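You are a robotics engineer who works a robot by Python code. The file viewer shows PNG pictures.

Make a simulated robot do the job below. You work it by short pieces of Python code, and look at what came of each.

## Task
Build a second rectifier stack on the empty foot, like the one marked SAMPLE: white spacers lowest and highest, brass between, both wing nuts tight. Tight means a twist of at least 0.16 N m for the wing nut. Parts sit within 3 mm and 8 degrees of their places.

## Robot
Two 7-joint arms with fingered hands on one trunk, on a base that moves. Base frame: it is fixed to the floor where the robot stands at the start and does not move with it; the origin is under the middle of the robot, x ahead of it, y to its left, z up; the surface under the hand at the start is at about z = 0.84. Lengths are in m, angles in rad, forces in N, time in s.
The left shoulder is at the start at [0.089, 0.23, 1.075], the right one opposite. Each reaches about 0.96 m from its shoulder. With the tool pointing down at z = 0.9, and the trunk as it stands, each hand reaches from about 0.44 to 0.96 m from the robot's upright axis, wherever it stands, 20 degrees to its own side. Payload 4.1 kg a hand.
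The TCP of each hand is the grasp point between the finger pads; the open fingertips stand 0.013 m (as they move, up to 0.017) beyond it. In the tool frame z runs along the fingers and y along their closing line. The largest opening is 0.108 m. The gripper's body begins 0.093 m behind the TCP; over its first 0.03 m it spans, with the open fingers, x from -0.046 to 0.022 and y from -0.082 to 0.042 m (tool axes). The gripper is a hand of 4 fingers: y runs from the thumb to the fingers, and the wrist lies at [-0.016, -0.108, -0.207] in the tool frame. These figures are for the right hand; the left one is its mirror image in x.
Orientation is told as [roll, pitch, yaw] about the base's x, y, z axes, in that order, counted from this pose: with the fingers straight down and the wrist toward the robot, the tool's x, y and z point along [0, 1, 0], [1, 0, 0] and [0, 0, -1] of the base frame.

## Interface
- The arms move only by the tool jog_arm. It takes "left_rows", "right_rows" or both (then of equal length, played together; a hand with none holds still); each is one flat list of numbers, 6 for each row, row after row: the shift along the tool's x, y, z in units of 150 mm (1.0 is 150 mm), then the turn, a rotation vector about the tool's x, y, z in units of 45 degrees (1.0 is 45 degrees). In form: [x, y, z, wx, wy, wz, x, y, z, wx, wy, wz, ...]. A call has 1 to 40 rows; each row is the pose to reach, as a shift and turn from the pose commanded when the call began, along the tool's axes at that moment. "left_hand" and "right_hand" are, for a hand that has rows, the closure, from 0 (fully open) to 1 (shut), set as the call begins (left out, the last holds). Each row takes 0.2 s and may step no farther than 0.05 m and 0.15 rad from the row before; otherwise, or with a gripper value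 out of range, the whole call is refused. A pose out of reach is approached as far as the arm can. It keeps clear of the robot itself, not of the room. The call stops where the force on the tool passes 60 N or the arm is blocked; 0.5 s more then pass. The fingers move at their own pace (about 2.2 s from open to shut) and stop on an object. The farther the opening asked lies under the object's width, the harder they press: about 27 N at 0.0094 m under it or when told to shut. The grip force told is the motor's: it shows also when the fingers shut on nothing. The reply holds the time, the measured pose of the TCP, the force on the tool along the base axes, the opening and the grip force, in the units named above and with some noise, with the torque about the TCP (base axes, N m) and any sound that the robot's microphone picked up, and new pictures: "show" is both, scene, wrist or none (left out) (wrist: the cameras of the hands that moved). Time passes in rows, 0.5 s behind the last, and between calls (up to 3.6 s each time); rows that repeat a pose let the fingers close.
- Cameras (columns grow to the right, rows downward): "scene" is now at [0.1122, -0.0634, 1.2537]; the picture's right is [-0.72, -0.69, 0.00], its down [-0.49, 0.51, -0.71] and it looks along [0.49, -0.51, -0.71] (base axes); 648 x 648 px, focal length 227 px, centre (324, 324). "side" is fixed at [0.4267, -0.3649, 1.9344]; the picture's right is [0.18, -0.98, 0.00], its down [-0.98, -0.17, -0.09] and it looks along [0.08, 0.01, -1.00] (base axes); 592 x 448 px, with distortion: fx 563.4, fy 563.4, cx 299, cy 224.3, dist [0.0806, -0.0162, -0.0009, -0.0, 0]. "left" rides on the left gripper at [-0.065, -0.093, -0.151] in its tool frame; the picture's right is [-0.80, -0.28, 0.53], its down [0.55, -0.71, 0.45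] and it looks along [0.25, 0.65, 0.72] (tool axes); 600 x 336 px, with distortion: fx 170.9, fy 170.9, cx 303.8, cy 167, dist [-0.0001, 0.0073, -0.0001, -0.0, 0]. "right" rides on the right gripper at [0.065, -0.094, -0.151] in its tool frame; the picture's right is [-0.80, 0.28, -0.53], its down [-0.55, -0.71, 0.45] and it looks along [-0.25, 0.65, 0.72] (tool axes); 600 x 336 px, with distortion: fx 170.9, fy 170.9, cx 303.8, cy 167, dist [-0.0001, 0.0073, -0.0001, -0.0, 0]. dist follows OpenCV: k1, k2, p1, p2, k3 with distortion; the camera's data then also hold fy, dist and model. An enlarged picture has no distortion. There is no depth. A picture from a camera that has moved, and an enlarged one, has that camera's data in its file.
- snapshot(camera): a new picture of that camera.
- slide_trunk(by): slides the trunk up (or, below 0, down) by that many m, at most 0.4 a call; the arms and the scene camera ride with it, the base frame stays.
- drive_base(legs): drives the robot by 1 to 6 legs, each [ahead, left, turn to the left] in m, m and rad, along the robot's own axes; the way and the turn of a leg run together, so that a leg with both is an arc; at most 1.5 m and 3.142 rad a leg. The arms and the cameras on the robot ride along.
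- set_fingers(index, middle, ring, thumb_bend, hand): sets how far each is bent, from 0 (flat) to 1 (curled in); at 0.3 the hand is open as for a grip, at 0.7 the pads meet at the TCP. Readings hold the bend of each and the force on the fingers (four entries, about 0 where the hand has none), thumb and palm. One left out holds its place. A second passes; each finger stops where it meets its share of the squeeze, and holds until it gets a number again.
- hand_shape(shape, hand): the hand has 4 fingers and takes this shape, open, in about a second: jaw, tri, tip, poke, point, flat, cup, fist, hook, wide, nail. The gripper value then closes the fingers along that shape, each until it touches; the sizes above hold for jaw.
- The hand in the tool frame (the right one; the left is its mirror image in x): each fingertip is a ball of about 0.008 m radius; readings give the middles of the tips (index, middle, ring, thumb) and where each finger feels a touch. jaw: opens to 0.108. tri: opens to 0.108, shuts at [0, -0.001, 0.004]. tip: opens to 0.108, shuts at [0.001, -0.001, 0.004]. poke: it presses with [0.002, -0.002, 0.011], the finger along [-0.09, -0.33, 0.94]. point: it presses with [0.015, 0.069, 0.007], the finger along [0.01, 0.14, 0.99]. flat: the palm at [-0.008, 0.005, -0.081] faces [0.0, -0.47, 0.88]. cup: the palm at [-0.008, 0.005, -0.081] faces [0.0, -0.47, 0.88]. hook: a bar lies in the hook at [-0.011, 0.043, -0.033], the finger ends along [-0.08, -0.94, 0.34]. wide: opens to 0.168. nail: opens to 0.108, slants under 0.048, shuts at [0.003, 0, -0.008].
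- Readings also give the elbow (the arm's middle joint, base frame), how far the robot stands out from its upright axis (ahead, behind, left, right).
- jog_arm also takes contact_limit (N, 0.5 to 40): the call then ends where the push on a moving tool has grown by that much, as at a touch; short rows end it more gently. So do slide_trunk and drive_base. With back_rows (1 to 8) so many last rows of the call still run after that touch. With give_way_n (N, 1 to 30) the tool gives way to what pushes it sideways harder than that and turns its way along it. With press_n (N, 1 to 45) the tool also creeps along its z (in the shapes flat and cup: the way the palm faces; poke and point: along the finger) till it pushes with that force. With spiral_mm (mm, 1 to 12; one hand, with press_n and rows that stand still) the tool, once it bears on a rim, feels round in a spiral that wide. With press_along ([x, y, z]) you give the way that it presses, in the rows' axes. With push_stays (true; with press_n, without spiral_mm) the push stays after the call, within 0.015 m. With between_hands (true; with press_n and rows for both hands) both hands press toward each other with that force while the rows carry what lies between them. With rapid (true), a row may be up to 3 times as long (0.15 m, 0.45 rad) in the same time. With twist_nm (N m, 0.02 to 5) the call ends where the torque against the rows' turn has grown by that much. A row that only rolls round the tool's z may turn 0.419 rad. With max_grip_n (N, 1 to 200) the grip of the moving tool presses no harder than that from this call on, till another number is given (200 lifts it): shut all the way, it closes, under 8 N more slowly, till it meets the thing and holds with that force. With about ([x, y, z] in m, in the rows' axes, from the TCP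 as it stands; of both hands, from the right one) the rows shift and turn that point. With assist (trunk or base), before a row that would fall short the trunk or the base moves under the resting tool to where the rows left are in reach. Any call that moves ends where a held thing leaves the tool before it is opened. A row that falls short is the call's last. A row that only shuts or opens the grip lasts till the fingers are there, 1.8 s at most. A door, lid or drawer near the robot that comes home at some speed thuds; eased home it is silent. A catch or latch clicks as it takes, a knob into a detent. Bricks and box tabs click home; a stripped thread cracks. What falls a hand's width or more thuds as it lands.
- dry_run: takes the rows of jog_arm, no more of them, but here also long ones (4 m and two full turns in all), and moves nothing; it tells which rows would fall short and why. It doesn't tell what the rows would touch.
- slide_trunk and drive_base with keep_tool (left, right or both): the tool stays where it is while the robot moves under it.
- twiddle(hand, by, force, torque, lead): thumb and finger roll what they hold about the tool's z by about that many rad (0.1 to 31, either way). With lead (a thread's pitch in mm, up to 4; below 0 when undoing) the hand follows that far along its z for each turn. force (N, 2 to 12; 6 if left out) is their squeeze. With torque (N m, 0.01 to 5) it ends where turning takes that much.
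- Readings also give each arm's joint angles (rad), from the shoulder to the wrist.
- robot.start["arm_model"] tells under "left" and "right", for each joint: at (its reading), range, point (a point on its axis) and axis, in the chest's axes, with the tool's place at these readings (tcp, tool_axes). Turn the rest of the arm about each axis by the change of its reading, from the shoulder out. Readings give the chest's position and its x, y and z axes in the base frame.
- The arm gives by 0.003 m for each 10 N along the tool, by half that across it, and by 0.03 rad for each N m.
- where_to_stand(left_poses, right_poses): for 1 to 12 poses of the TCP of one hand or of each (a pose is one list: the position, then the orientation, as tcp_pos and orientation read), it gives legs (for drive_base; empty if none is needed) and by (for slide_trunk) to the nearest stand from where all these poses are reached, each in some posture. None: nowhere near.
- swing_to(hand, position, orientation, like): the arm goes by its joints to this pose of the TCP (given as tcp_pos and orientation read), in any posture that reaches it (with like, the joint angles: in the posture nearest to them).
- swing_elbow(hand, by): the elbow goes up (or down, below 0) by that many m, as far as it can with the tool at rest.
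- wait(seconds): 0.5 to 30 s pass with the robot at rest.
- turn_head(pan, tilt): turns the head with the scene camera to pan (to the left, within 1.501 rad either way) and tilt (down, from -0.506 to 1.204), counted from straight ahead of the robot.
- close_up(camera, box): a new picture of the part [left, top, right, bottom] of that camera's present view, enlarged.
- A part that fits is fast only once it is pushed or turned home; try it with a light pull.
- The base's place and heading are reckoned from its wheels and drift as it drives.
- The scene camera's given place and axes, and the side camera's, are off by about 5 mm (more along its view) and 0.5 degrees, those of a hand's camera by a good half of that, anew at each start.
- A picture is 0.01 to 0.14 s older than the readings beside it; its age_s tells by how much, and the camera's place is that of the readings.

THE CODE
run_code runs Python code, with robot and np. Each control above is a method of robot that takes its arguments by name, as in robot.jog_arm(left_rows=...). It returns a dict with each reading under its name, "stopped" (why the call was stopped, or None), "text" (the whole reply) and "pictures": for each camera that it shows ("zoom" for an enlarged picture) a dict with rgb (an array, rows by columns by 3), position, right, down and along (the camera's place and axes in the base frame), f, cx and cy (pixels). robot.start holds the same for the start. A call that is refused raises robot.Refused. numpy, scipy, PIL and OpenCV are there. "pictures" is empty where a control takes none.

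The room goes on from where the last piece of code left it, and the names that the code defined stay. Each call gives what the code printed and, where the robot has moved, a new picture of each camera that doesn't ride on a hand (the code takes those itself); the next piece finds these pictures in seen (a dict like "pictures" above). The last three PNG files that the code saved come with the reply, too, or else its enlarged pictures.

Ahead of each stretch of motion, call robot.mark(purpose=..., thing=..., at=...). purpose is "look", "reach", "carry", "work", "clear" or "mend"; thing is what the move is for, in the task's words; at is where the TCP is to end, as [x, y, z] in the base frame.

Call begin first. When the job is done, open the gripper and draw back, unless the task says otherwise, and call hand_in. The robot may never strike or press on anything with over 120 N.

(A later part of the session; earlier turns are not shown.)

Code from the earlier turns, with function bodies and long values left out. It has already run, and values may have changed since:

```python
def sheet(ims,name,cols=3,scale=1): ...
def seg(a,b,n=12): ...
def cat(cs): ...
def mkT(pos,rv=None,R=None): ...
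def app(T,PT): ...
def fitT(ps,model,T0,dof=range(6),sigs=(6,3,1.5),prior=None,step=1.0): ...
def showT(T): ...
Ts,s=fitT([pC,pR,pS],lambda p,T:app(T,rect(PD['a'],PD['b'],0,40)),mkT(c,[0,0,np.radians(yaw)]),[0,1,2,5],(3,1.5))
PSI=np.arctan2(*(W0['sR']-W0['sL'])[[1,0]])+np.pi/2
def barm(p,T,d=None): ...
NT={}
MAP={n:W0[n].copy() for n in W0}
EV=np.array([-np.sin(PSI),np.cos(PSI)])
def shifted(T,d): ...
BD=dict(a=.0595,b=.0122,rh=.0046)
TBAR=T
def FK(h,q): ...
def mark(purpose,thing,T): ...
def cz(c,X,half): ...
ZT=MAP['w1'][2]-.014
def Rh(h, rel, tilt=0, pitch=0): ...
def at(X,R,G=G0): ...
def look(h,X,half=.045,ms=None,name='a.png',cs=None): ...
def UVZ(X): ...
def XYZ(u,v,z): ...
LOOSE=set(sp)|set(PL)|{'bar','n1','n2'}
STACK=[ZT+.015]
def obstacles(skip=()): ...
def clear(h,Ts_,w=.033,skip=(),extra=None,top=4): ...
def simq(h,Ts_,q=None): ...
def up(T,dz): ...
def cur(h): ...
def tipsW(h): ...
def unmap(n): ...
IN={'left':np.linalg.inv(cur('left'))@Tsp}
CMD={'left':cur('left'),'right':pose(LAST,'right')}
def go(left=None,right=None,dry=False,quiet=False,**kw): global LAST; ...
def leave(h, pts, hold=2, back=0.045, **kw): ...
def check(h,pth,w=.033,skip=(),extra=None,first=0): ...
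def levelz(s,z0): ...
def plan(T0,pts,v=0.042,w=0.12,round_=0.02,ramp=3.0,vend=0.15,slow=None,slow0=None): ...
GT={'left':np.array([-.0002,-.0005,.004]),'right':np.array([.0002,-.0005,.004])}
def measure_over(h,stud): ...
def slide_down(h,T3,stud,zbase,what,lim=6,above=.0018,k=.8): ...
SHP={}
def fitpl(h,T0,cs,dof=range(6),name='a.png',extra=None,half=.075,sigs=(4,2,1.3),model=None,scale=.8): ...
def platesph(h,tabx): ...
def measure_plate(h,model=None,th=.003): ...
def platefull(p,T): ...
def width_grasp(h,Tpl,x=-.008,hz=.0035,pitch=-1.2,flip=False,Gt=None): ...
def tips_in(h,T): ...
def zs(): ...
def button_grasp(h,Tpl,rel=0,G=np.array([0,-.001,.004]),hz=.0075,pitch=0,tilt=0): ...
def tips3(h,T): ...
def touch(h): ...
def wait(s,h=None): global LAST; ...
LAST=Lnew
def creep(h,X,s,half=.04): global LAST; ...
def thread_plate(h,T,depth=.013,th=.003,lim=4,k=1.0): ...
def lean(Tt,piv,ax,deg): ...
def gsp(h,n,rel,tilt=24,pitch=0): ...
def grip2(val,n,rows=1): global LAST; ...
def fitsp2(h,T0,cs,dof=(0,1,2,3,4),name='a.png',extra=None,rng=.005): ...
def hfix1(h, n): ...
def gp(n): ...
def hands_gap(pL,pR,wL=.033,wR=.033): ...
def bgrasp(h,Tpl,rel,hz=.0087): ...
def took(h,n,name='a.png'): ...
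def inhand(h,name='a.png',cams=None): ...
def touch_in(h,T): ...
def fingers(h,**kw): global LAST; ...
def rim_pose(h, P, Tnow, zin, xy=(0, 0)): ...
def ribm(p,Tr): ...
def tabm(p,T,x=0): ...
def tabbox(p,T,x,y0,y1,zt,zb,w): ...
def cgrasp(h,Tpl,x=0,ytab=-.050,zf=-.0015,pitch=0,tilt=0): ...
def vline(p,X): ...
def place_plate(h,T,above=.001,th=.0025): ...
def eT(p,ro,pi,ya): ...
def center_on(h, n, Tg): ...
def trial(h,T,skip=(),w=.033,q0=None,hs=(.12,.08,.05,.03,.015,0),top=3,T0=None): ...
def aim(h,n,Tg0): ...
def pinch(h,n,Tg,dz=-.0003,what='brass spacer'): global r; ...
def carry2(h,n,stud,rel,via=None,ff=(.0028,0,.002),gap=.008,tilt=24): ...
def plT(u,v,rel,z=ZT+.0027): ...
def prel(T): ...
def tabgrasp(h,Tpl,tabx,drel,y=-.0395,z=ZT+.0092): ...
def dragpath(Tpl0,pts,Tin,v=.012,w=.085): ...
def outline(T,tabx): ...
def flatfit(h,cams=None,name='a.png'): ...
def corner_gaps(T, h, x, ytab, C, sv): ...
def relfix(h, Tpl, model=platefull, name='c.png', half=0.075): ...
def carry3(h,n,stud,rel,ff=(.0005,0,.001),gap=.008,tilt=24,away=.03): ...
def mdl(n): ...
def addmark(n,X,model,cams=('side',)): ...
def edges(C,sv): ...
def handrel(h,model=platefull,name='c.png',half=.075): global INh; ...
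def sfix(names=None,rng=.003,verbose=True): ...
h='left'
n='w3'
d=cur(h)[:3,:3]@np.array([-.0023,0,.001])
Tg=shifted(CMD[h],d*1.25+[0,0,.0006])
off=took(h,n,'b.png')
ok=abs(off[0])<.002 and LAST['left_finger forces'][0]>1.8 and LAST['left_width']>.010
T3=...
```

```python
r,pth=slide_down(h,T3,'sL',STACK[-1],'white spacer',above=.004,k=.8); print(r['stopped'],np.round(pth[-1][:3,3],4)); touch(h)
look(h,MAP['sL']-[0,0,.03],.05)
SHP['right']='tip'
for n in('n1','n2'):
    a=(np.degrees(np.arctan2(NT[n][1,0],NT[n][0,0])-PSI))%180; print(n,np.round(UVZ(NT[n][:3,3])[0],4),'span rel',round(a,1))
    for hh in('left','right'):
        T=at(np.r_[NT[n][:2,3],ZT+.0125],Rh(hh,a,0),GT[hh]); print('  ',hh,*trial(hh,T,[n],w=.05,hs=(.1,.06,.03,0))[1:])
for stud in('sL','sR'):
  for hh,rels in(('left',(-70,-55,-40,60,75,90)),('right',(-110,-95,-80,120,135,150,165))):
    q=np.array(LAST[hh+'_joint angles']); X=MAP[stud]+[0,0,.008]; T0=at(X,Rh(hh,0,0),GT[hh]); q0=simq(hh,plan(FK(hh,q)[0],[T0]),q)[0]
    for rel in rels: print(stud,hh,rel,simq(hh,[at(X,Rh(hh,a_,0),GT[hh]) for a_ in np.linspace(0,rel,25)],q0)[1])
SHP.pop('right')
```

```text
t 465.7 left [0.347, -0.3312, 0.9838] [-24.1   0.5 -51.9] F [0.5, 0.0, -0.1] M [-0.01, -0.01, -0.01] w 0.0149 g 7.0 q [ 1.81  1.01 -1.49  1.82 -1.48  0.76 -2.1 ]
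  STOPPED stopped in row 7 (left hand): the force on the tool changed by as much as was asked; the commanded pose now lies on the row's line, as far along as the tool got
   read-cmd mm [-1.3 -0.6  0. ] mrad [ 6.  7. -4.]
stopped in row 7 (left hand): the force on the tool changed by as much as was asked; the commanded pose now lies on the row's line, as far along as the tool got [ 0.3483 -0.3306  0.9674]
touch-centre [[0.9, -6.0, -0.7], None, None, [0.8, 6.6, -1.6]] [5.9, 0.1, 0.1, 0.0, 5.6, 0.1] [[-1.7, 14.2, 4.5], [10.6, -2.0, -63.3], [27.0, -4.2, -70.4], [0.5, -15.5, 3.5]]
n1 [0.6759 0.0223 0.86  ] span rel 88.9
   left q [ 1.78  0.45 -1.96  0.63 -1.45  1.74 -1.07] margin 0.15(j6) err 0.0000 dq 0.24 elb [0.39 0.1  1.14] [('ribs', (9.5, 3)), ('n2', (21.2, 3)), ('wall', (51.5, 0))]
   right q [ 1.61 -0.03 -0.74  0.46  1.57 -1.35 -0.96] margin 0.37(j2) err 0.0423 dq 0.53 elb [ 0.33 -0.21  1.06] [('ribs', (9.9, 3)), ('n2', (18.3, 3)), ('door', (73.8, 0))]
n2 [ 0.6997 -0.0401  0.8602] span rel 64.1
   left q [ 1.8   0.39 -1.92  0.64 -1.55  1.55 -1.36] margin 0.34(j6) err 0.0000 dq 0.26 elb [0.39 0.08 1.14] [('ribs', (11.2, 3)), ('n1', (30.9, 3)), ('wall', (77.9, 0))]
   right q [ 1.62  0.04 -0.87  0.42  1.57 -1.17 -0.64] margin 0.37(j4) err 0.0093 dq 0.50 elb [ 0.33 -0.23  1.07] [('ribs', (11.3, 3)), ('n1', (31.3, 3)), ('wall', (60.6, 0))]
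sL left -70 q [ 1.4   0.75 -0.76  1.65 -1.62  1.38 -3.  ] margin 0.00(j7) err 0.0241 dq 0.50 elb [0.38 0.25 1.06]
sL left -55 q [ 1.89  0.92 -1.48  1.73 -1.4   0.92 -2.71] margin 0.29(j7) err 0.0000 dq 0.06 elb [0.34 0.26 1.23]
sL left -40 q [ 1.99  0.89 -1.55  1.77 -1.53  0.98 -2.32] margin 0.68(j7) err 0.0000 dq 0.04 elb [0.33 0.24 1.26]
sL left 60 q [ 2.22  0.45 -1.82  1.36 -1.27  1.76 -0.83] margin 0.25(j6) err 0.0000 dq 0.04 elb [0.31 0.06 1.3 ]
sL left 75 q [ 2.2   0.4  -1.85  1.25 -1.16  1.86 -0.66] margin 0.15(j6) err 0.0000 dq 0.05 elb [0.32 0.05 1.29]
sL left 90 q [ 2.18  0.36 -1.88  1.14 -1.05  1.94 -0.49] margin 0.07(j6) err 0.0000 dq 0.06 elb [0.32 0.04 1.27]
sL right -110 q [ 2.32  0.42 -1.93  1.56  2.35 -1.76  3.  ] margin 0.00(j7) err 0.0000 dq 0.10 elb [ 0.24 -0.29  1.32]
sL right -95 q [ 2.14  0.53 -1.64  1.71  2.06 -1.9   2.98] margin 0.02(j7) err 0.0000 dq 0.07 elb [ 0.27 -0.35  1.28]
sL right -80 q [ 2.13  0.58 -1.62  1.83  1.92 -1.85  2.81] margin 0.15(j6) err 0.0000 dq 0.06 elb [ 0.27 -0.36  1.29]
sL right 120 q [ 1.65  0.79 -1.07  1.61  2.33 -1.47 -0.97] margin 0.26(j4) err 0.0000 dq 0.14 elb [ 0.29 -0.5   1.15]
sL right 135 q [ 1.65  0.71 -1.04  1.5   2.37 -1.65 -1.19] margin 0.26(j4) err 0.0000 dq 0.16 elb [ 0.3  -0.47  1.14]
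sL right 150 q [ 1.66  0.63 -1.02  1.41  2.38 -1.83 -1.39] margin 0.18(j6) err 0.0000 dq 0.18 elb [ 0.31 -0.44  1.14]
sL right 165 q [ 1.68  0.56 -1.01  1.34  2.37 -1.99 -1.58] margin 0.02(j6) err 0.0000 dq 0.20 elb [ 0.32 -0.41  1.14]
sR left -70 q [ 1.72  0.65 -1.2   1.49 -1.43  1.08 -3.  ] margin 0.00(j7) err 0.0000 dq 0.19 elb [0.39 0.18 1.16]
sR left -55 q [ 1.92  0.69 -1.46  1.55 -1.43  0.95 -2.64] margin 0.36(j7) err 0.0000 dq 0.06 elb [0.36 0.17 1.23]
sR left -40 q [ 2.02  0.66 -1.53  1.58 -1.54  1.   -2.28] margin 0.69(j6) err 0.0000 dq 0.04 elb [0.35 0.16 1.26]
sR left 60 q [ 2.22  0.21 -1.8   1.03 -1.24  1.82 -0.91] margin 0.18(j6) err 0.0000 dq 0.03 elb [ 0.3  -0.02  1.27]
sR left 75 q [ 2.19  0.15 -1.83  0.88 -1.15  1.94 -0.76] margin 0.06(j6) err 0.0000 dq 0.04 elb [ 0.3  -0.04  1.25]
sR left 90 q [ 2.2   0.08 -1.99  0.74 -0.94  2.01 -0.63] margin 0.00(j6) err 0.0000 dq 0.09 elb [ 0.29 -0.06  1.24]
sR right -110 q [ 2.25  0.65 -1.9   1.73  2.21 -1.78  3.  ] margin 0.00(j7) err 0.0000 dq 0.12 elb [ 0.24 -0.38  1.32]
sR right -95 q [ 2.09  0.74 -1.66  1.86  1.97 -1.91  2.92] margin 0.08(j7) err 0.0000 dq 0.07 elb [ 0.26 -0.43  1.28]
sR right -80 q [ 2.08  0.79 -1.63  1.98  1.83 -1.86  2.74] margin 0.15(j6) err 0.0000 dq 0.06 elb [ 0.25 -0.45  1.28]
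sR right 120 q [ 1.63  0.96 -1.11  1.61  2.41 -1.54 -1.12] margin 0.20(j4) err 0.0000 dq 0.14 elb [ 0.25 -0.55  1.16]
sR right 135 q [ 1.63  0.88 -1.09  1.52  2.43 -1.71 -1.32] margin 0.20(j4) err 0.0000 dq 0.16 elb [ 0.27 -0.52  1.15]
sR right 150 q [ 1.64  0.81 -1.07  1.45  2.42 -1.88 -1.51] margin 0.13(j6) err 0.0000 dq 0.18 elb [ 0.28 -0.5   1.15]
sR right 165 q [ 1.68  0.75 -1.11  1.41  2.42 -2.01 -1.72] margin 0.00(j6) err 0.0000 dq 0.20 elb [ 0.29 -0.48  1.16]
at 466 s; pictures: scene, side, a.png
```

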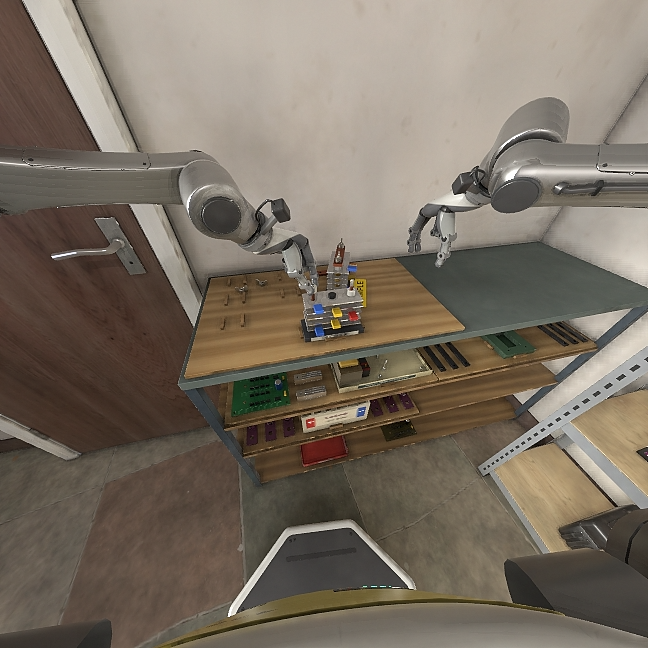

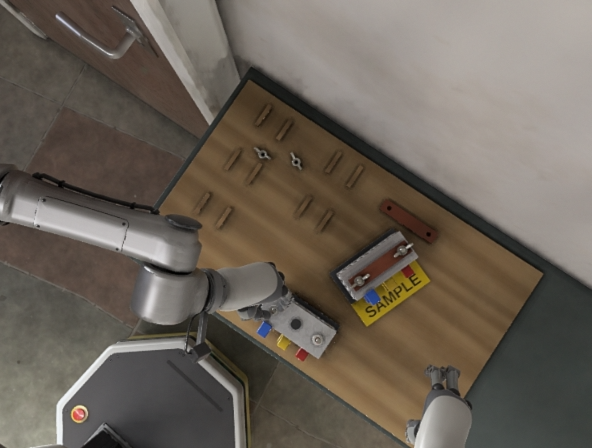

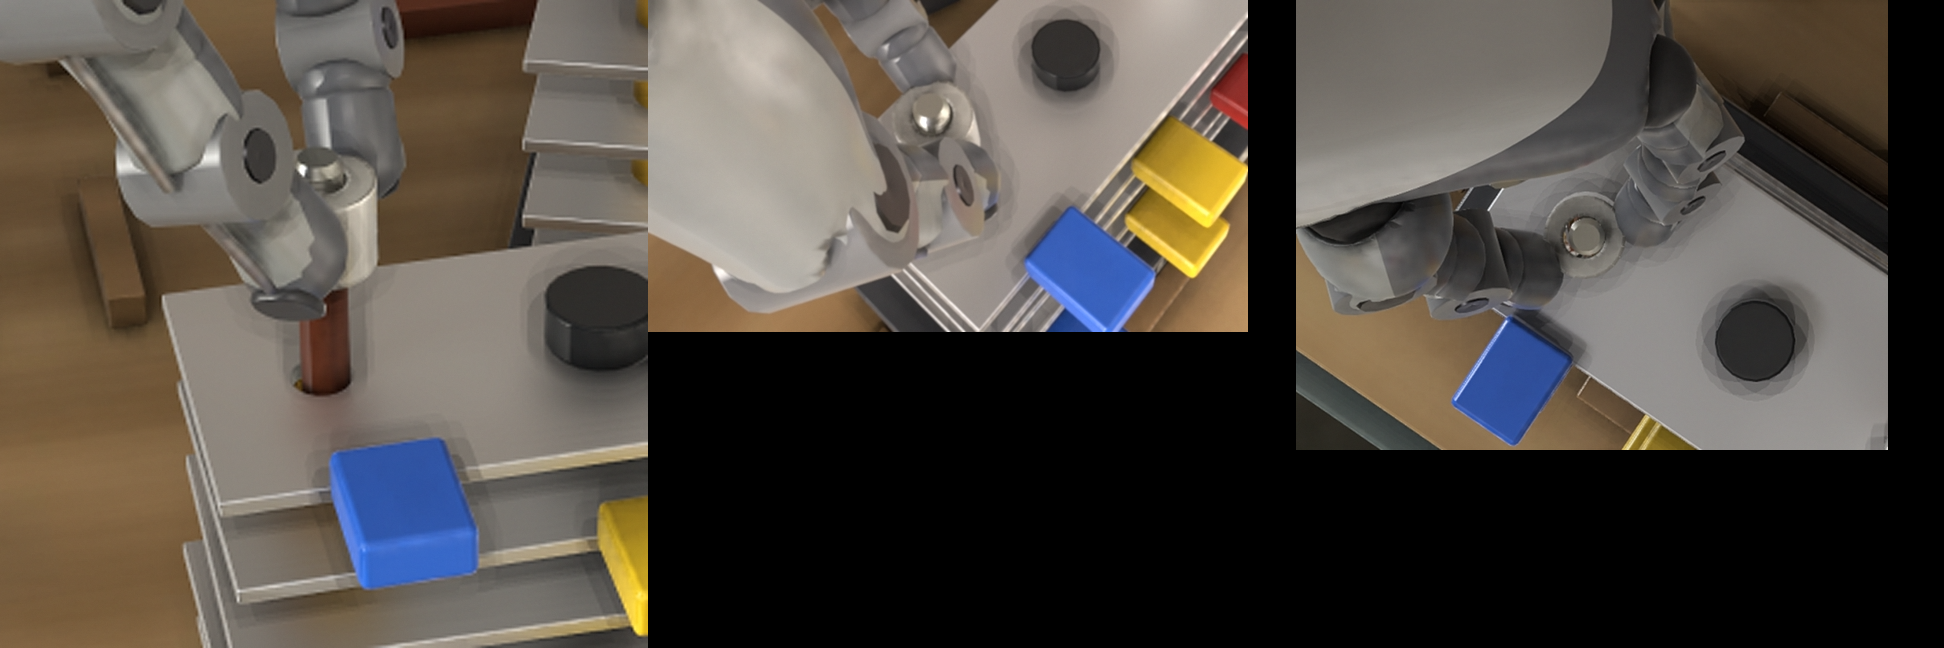

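```python
T1=shifted(CMD[h],np.r_[.0008*EV,.0005]); zend=pth[-1][2,3]; pth=[T1]+[up(T1,-z) for z in(.003,.008,T1[2,3]-zend)]
mark('carry','white spacer',pth[-1]); r=go(left=pth,contact_limit=4); print(r['stopped']); touch(h); look(h,MAP['sL']-[0,0,.03],.05)
```

```text
t 467.1 left [0.3488, -0.3292, 0.9691] [-24.2   0.5 -52. ] F [0.5, -0.8, 0.1] M [-0.01, 0.04, 0.03] w 0.0147 g 6.3 q [ 1.79  1.01 -1.51  1.83 -1.52  0.74 -2.08]
   read-cmd mm [0.1 0.6 1.7] mrad [ 5.  9. -6.]
None
touch-centre [[1.1, -4.6, -0.5], None, None, [1.2, 5.9, -0.2]] [6.3, 0.0, 0.1, 0.1, 5.5, 0.0] [[-1.7, 14.2, 4.5], [10.6, -2.0, -63.3], [27.0, -4.2, -70.4], [0.5, -15.5, 3.5]]
at 467 s; pictures: scene, side, a.png
```

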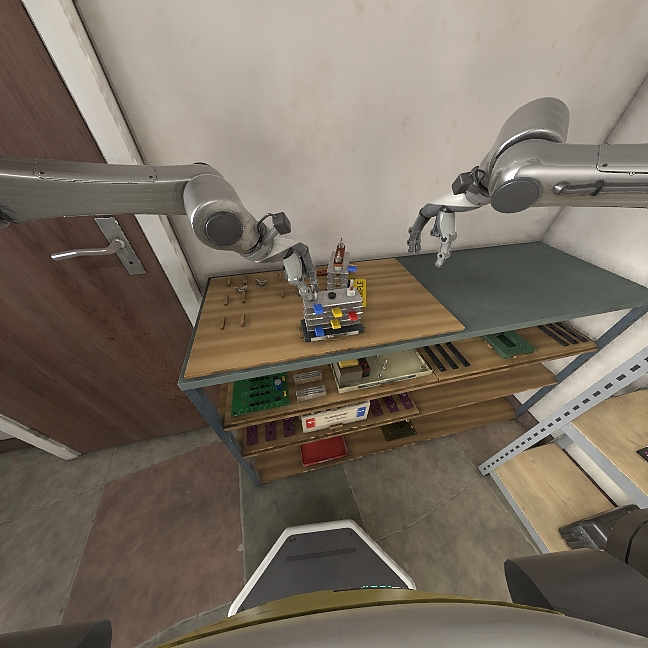

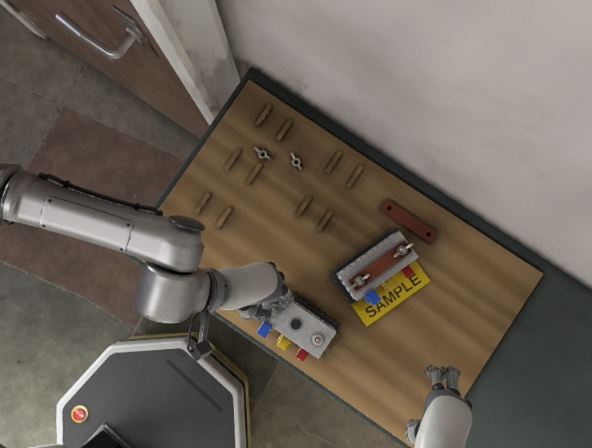

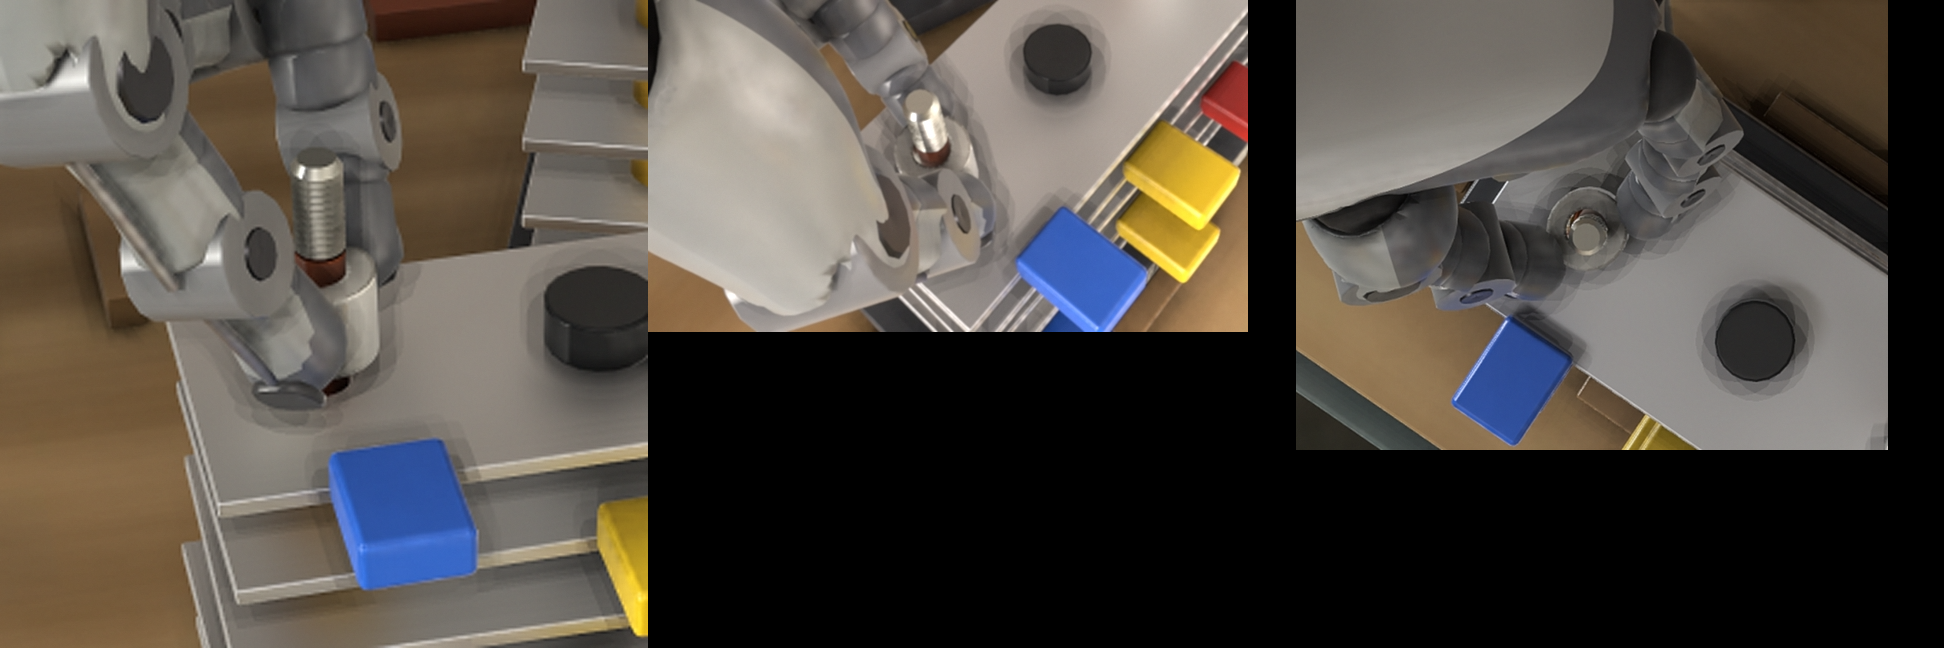

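```python
Tp=mkT(XYZ(.56,.03,.985),R=Rh(h,10,10))
pth=leave(h,[Tp],back=.04,v=.04,slow0=(.015,.015)); check(h,pth,w=.045,first=3)
mark('clear','white spacer',Tp); r=go(left=pth,left_hand=.58)
sfix(); sheet([levelz('sL',STACK[-1]+.014),levelz('sR',STACK[-1]+.014)],'a.png',2)
h='right'
ps=[cz('side',TBAR[:3,3],.07),cz('scene',(TBAR@np.r_[-.045,0,0,1])[:3],.03)]; T,s=fitT(ps[:1],barm,TBAR,[0,1,5],(3,1.3)); print(showT(T),s,UVZ(T[:3,3])); TBAR=T
pc=cz('side',XYZ(.65,-.36,.86),.10); sheet([pc],'b.png',1)
SHP['right']='tip'
def bargrasp(h,Tb,x,tilt=0,pitch=0,z=ZT+.0092,drel=0): return at(np.r_[(Tb@np.r_[x,0,0,1])[:2],z],Rh(h,prel(Tb)+drel,tilt,pitch),GT[h])
for x in(.048,.052):
  for tilt in(0,6,12,18):
    T=bargrasp(h,TBAR,x,tilt); print(x,tilt,*trial(h,T,['bar'],w=.034,hs=(.04,.02,0),top=2)[1:])
```

```text
left 12 q [ 1.95  1.2  -1.68  1.77 -1.71  1.12 -1.74] margin 0.67(j4) err 0.0000 dq 0.09 elb [0.29 0.35 1.24]
    [('sL', (20.1, 0)), ('stack', (27.2, 0)), ('sR', (78.2, 0)), ('sample', (82.2, 0)), ('foot', (111.1, 0))]
t 471.2 left [0.5229, -0.1981, 0.9862] [ -9.9   0.3 -13.7] F [0.8, -0.1, 0.1] M [0.03, -0.02, -0.01] w 0.0457 g 0.1 q [ 1.93  1.2  -1.66  1.75 -1.7   1.13 -1.75]
   read-cmd mm [-2.2 -1.1  1.2] mrad [ 3.  4. -1.]
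scene [-0.2 -0.3 -0.3 -0.  -0.3 -0.1] [('sL', np.float64(1.42)), ('sR', np.float64(1.7)), ('sS', np.float64(1.31)), ('dtop', np.float64(1.49)), ('sn1', np.float64(1.03)), ('sn2', np.float64(0.97))] ['sL', 'sR', 'sS', 'dtop', 'sn1', 'sn2']
sL spacer top off mm [-0.1 -0.1  0.5] 1.39
sR spacer top off mm [-0.6  0.4  0.5] 1.37
[   0.5509   -0.5508    0.8577    0.        0.     -113.8566] 1.5031154242284892 [[ 0.7255 -0.2838  0.8577]]
0.048 0 q [ 1.61  0.73 -1.64  1.24  1.32 -0.85  0.91] margin 0.41(j4) err 0.0000 dq 0.23 elb [ 0.3  -0.48  1.11] [('sample', (6.6, 1)), ('wall', (33.9, 0))]
0.048 6 q [ 1.59  0.75 -1.61  1.24  1.4  -0.79  0.88] margin 0.41(j4) err 0.0000 dq 0.23 elb [ 0.3  -0.49  1.11] [('sample', (10.5, 1)), ('wall', (33.9, 0))]
0.048 12 q [ 1.57  0.78 -1.58  1.23  1.48 -0.74  0.84] margin 0.41(j4) err 0.0000 dq 0.23 elb [ 0.29 -0.5   1.11] [('sample', (13.5, 2)), ('wall', (33.9, 0))]
0.048 18 q [ 1.54  0.8  -1.54  1.21  1.58 -0.69  0.78] margin 0.41(j4) err 0.0000 dq 0.23 elb [ 0.29 -0.51  1.1 ] [('sample', (13.8, 2)), ('wall', (33.9, 0))]
0.052 0 q [ 1.61  0.73 -1.64  1.24  1.32 -0.85  0.9 ] margin 0.41(j4) err 0.0000 dq 0.23 elb [ 0.3  -0.48  1.11] [('sample', (9.2, 1)), ('wall', (33.9, 0))]
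0.052 6 q [ 1.59  0.76 -1.61  1.24  1.4  -0.79  0.87] margin 0.41(j4) err 0.0000 dq 0.23 elb [ 0.29 -0.49  1.11] [('sample', (13.5, 1)), ('wall', (33.9, 0))]
0.052 12 q [ 1.57  0.78 -1.57  1.23  1.49 -0.74  0.83] margin 0.41(j4) err 0.0000 dq 0.23 elb [ 0.29 -0.5   1.11] [('sample', (14.9, 2)), ('wall', (33.9, 0))]
0.052 18 q [ 1.54  0.8  -1.53  1.21  1.59 -0.69  0.77] margin 0.41(j4) err 0.0000 dq 0.23 elb [ 0.29 -0.51  1.1 ] [('sample', (15.3, 2)), ('wall', (33.9, 0))]
at 471 s; pictures: scene, side, a.png, b.png
```

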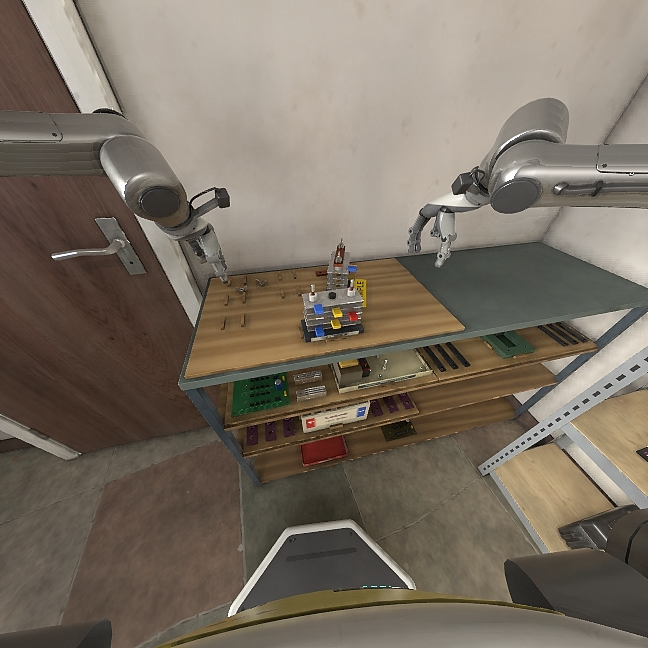

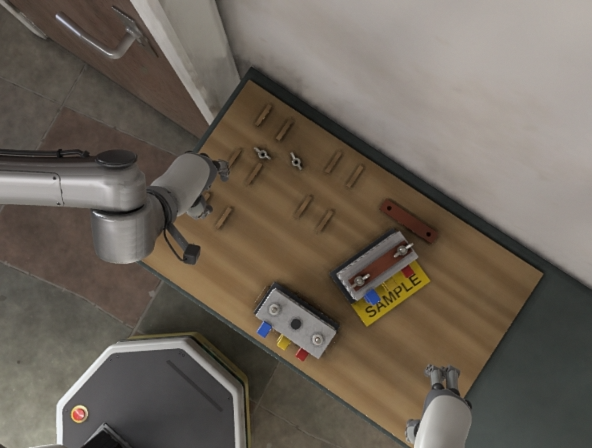

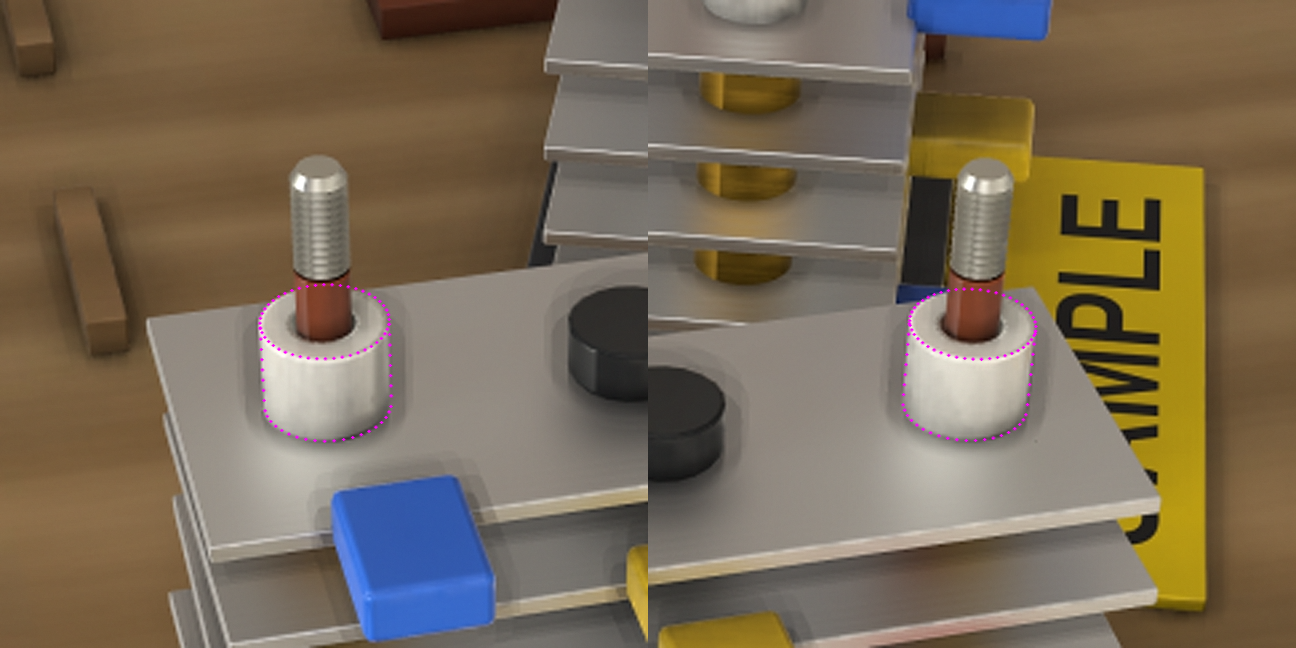

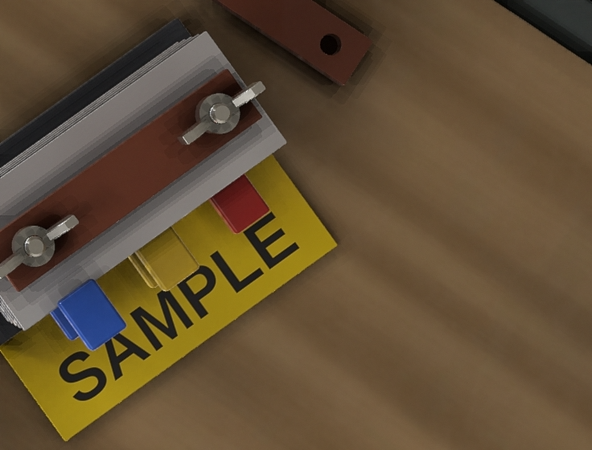

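```python
obstacles0=obstacles
for s_,x in(('A',-.045),('B',.045)): MAP['hbar'+s_]=(TBAR@np.r_[x,0,0,1])[:3]
TgR=bargrasp(h,TBAR,.047,5,-2); Thov=shifted(up(TgR,.013),np.r_[-.004*EV,0]); T0=CMD[h]
pre=shifted(up(Thov,.03),np.r_[-.035*EV,0])
pth=plan(T0,[mkT(XYZ(.62,-.425,.985),R=Rh(h,2,3)),pre,Thov],v=.04,slow=(.025,.011)); check(h,pth,w=.05); print(clear(h,[TgR],.036,['bar','table']), go(right=pth,dry=True)[:30])
mark('reach','brown bar',Thov); r=go(right=pth,right_hand=.65); touch(h)
def barfull(p,T):
    cs=[barm(p,T)]; c=np.linalg.inv(T)@np.r_[p['position'],1]; a,b,t=BD['a'],BD['b'],.0078
    if abs(c[1])>.25*abs(c[2]): cs.append(app(T,seg([-a,np.sign(c[1])*b,-t],[a,np.sign(c[1])*b,-t],30)))
    if abs(c[0])>a+.25*abs(c[2]): cs.append(app(T,seg([np.sign(c[0])*a,-b,-t],[np.sign(c[0])*a,b,-t],8)))
    return cat(cs)
A6,A4=relfix(h,TBAR,barfull,half=.06); print('by readings',np.round(tips3(h,TBAR)*1e3,1).tolist())
ps=look(h,tipsW(h)[3]+[0,0,.04],.07,cs=['scene','side'],name='b.png')
```

```text
right 14 q [ 1.6   0.78 -1.61  1.28  1.34 -0.79  0.93] margin 0.39(j4) err 0.0000 dq 0.13 elb [ 0.29 -0.5   1.12]
    [('sample', (7.2, 26)), ('table', (12.6, 26)), ('bar', (16.0, 26)), ('wall', (29.7, 25)), ('stack', (148.0, 26))]
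[('sample', (7.2, 0)), ('wall', (34.6, 0)), ('stack', (140.4, 0)), ('sR', (146.8, 0))] every row is in reach
right fi
t 474.4 right [0.5317, -0.5968, 0.8729] [  4.6  -1.4 -23.9] F [0.1, -0.1, -0.9] M [0.02, -0.02, 0.01] w 0.0376 g 0.0 q [ 1.6   0.76 -1.6   1.25  1.34 -0.8   0.91]
   read-cmd mm [ 1.3  1.3 -3.2] mrad [-2. 13. -1.]
touch-centre [None, None, None, None] [0.1, 0.0, 0.1, 0.1, 0.0, 0.0] [[10.0, 25.7, 3.7], [-9.3, 27.4, 3.7], [-26.7, -8.4, -59.1], [-1.8, -29.0, 3.3]]
6dof [ 6.  -0.4 -9.8] [0.62 5.32 2.59] 4dof [ 4.5  0.5 -6.8] 0.82 0.77
  tips in plate 6 [[40.2, 19.6, 26.3], [59.6, 20.5, 26.6], [49.6, -35.6, 25.9]] 
  tips in plate 4 [[41.6, 23.3, 19.7], [60.9, 25.2, 18.2], [53.9, -31.2, 17.9]]
by readings [[39.6, 26.8, 12.9], [58.8, 28.6, 11.4], [51.3, -27.8, 11.1]]
at 474 s; pictures: scene, side, c.png, b.png
```

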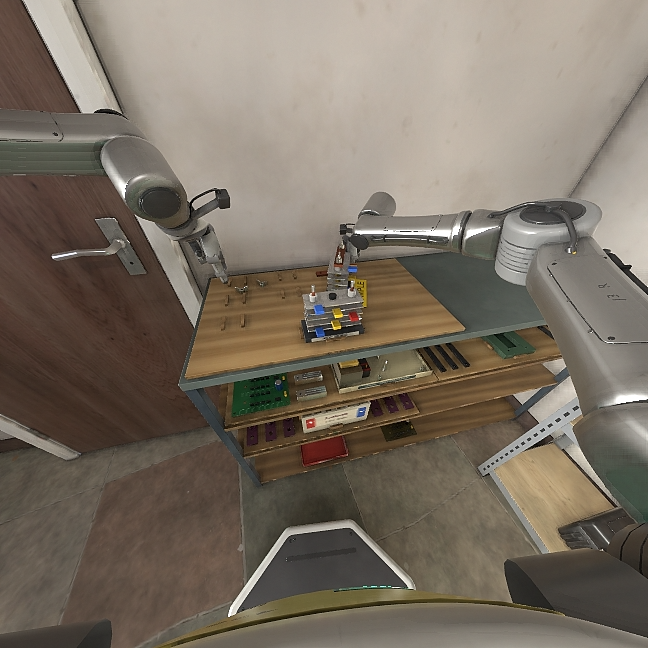

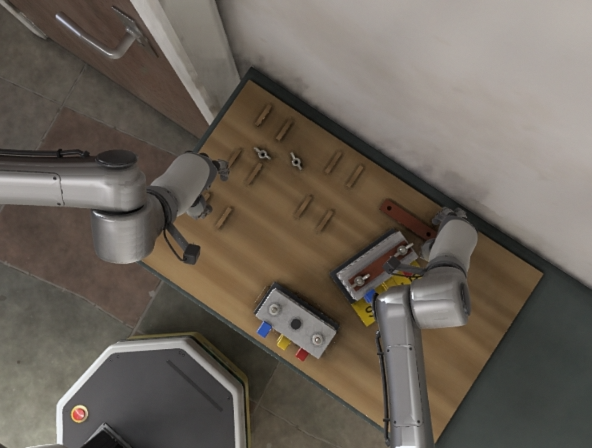

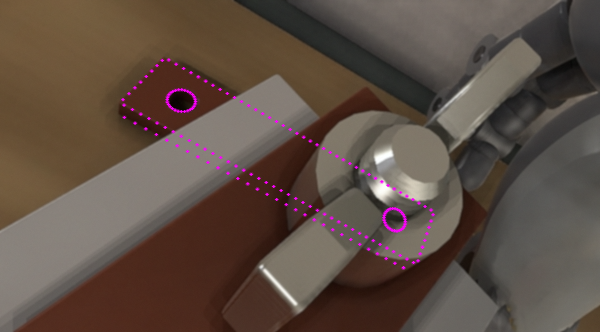

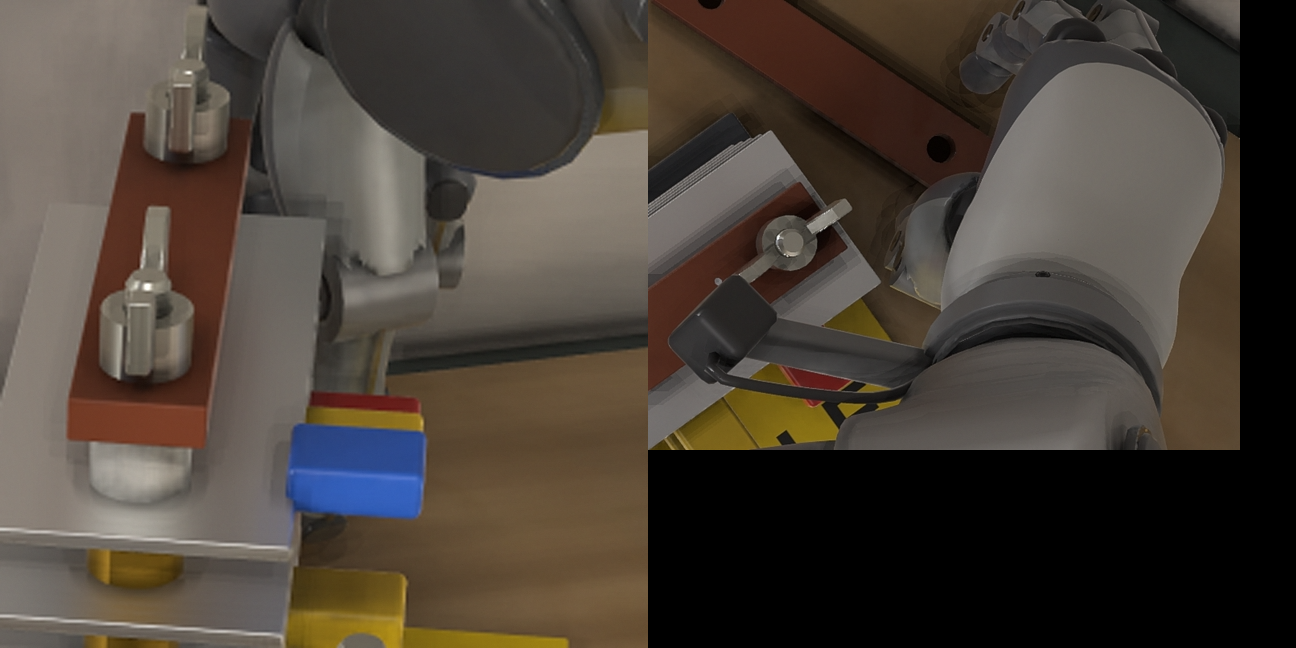

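```python
Xc=(Ts@np.r_[.066,-.028,0,1])[:3]; print(UVZ(Xc))
pa=cz('side',Xc-[0,0,.02],.025); pb=cz('scene',Xc-[0,0,.025],.035); pc=cz('right',Xc-[0,0,.02],.04); pd=cz('side',tipsW(h)[0],.03)
sheet([pa,pb,pc,pd],'a.png',2)
print(LAST['right_force'],LAST['right_finger forces'])
```

```text
[[ 0.6655 -0.3214  0.95  ]]
[0.1, -0.1, -0.9] [0.1, 0.0, 0.1, 0.1, 0.0, 0.0]
at 474 s; pictures: a.png
```

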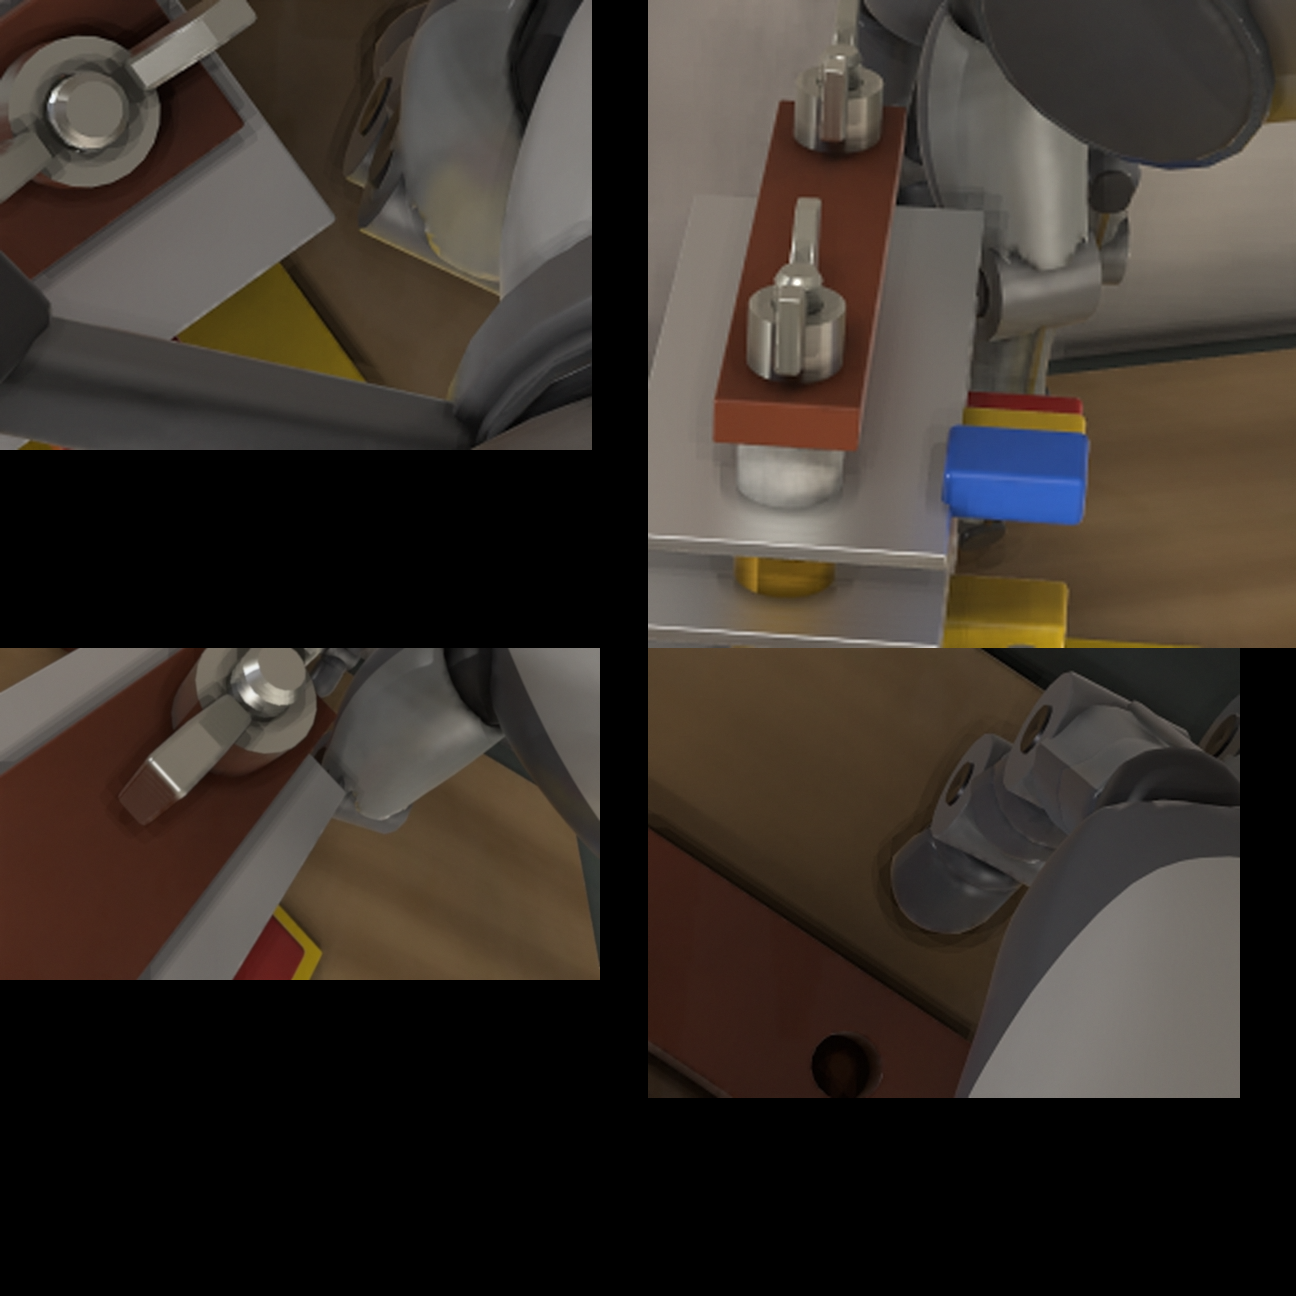

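```python
Tg=shifted(CMD[h],-TBAR[:3,0]*.0025+TBAR[:3,1]*.0008+[0,0,-.0115]); mark('reach','brown bar',Tg)
r=go(right=[up(Tg,.007),up(Tg,.004),up(Tg,.002),up(Tg,.001),Tg],contact_limit=2.0,right_hand=.68); print(r['stopped']); touch(h)
r=go(right=[CMD[h]]*4,right_hand=1,max_grip_n=4); IN[h]=np.linalg.inv(cur(h))@TBAR; MAP.pop('hbarA'); MAP.pop('hbarB'); LOOSE.discard('bar')
def barflat(h,cams=('side',),name='a.png',sigs=(10,6,3,1.3)):
    touch(h); G_=cur(h)@IN[h]; G_=mkT(np.r_[G_[:2,3],ZT+.0078],[0,0,np.arctan2(G_[1,0],G_[0,0])])
    T=fitpl(h,G_,list(cams),sigs=sigs,scale=1,model=barfull,name=name,dof=(0,1,5)); IN[h]=np.linalg.inv(cur(h))@T
    print('u v',np.round(UVZ(T[:3,3])[0,:2],4),'rel',round(prel(T),1),'tips in bar',np.round(tips3(h,T)*1e3,1).tolist()); return T
T1=barflat(h)
```

```text
t 475.9 right [0.5332, -0.5939, 0.864] [  4.6  -1.4 -23.8] F [0.0, -0.2, 0.6] M [0.0, -0.02, 0.03] w 0.034 g 0.1 q [ 1.58  0.75 -1.6   1.25  1.33 -0.8   0.91]
  STOPPED stopped in row 5 (right hand): the force on the tool changed by as much as was asked; the commanded pose now lies on the row's line, as far along as the tool got
   read-cmd mm [ 1.1  2.3 -0.6] mrad [-2. 13.  0.]
stopped in row 5 (right hand): the force on the tool changed by as much as was asked; the commanded pose now lies on the row's line, as far along as the tool got
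touch-centre [None, None, None, [3.8, -3.7, 9.5]] [0.1, 0.0, 0.0, 0.0, 0.5, 0.1] [[10.0, 23.8, 4.8], [-9.7, 24.7, 3.8], [-27.3, -8.4, -60.5], [-1.9, -25.5, 3.2]]
t 477.4 right [0.5332, -0.5948, 0.8639] [  4.6  -1.4 -23.9] F [-0.4, 0.8, 1.5] M [0.04, -0.05, 0.01] w 0.0192 g 4.0 q [ 1.58  0.75 -1.6   1.25  1.33 -0.8   0.92]
   read-cmd mm [ 1.1  1.4 -0.7] mrad [-2. 13. -1.]
touch-centre [[-0.6, -5.7, 2.1], [-0.2, -6.6, 0.3], None, [-0.7, 6.1, 2.5]] [2.7, 1.1, 0.0, 0.0, 3.8, 0.0] [[9.7, 15.1, 4.9], [-9.3, 16.5, 4.3], [-27.0, -7.2, -63.7], [-0.8, -20.5, 2.4]]
plate [   0.5482   -0.55      0.8577    0.        0.     -112.6797] 1.4 vs guess [-2.6  0.9  0. ]
u v [ 0.7227 -0.2841] rel 1.0 tips in bar [[37.4, 18.8, 2.5], [56.4, 19.9, 1.6], [47.3, -17.0, 3.3]]
at 477 s; pictures: scene, side, a.png
```

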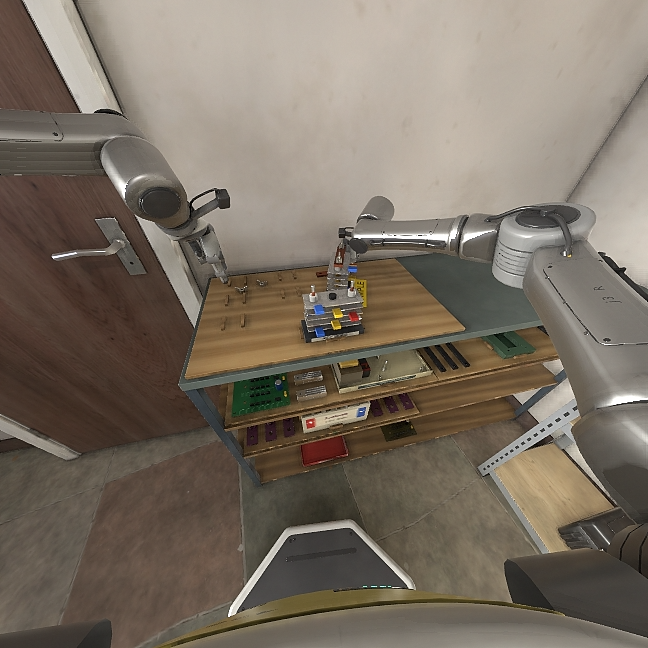

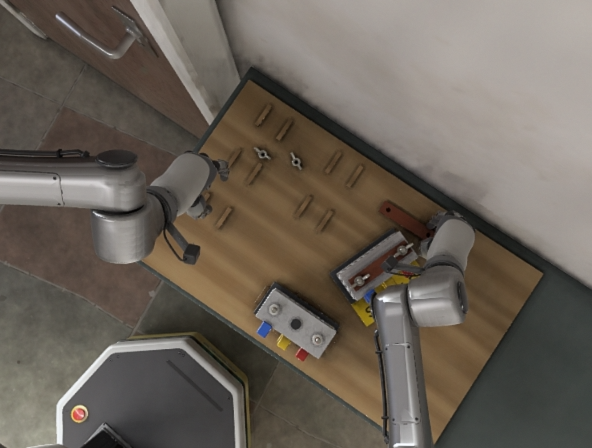

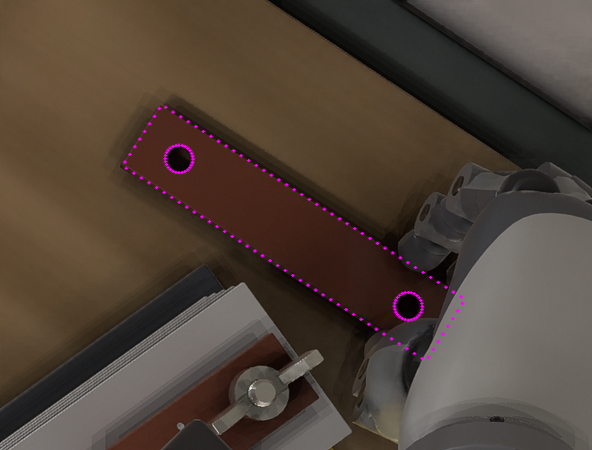

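```python
Tin=np.linalg.inv(T1)@CMD[h]; z=T1[2,3]
P,H=dragpath(T1,[plT(.722,-.395,0,z)],Tin,v=.014,w=.085); mark('work','brown bar',H[-1]); print(len(H))
r=go(right=H,press_n=1.5); print(r['stopped']); sfix(); T2=barflat(h,('side','scene'))
```

```text
11
t 480.1 right [0.4883, -0.6943, 0.8632] [  4.8  -1.4 -24.6] F [0.6, 1.6, 2.0] M [0.03, 0.05, -0.01] w 0.0193 g 3.8 q [ 1.52  0.86 -1.52  1.16  1.45 -0.78  0.65]
   read-cmd mm [0. 0. 0.] mrad [0. 0. 0.]
None
scene [-0.6 -1.4 -0.1 -0.4  0.1 -0.6] [('sL', np.float64(1.35)), ('sR', np.float64(1.74)), ('sS', np.float64(1.33)), ('dtop', np.float64(1.48)), ('sn1', np.float64(1.03)), ('sn2', np.float64(0.98))] ['sL', 'sR', 'sS', 'dtop', 'sn1', 'sn2']
touch-centre [[-1.0, -6.0, 2.3], [-0.2, -5.7, 0.5], None, [-0.2, 6.2, 2.6]] [2.9, 1.7, 0.0, 0.0, 4.4, 0.0] [[9.7, 15.1, 4.9], [-9.3, 16.5, 4.3], [-27.0, -6.0, -67.2], [-0.5, -20.6, 2.3]]
plate [   0.5029   -0.6498    0.8577    0.        0.     -112.811 ] 0.97 vs guess [-1.1 -0.1  0. ]
u v [ 0.7211 -0.3937] rel 0.8 tips in bar [[37.1, 19.4, 1.8], [56.1, 20.2, 0.9], [46.4, -16.7, 2.7]]
at 480 s; pictures: scene, side, a.png
```

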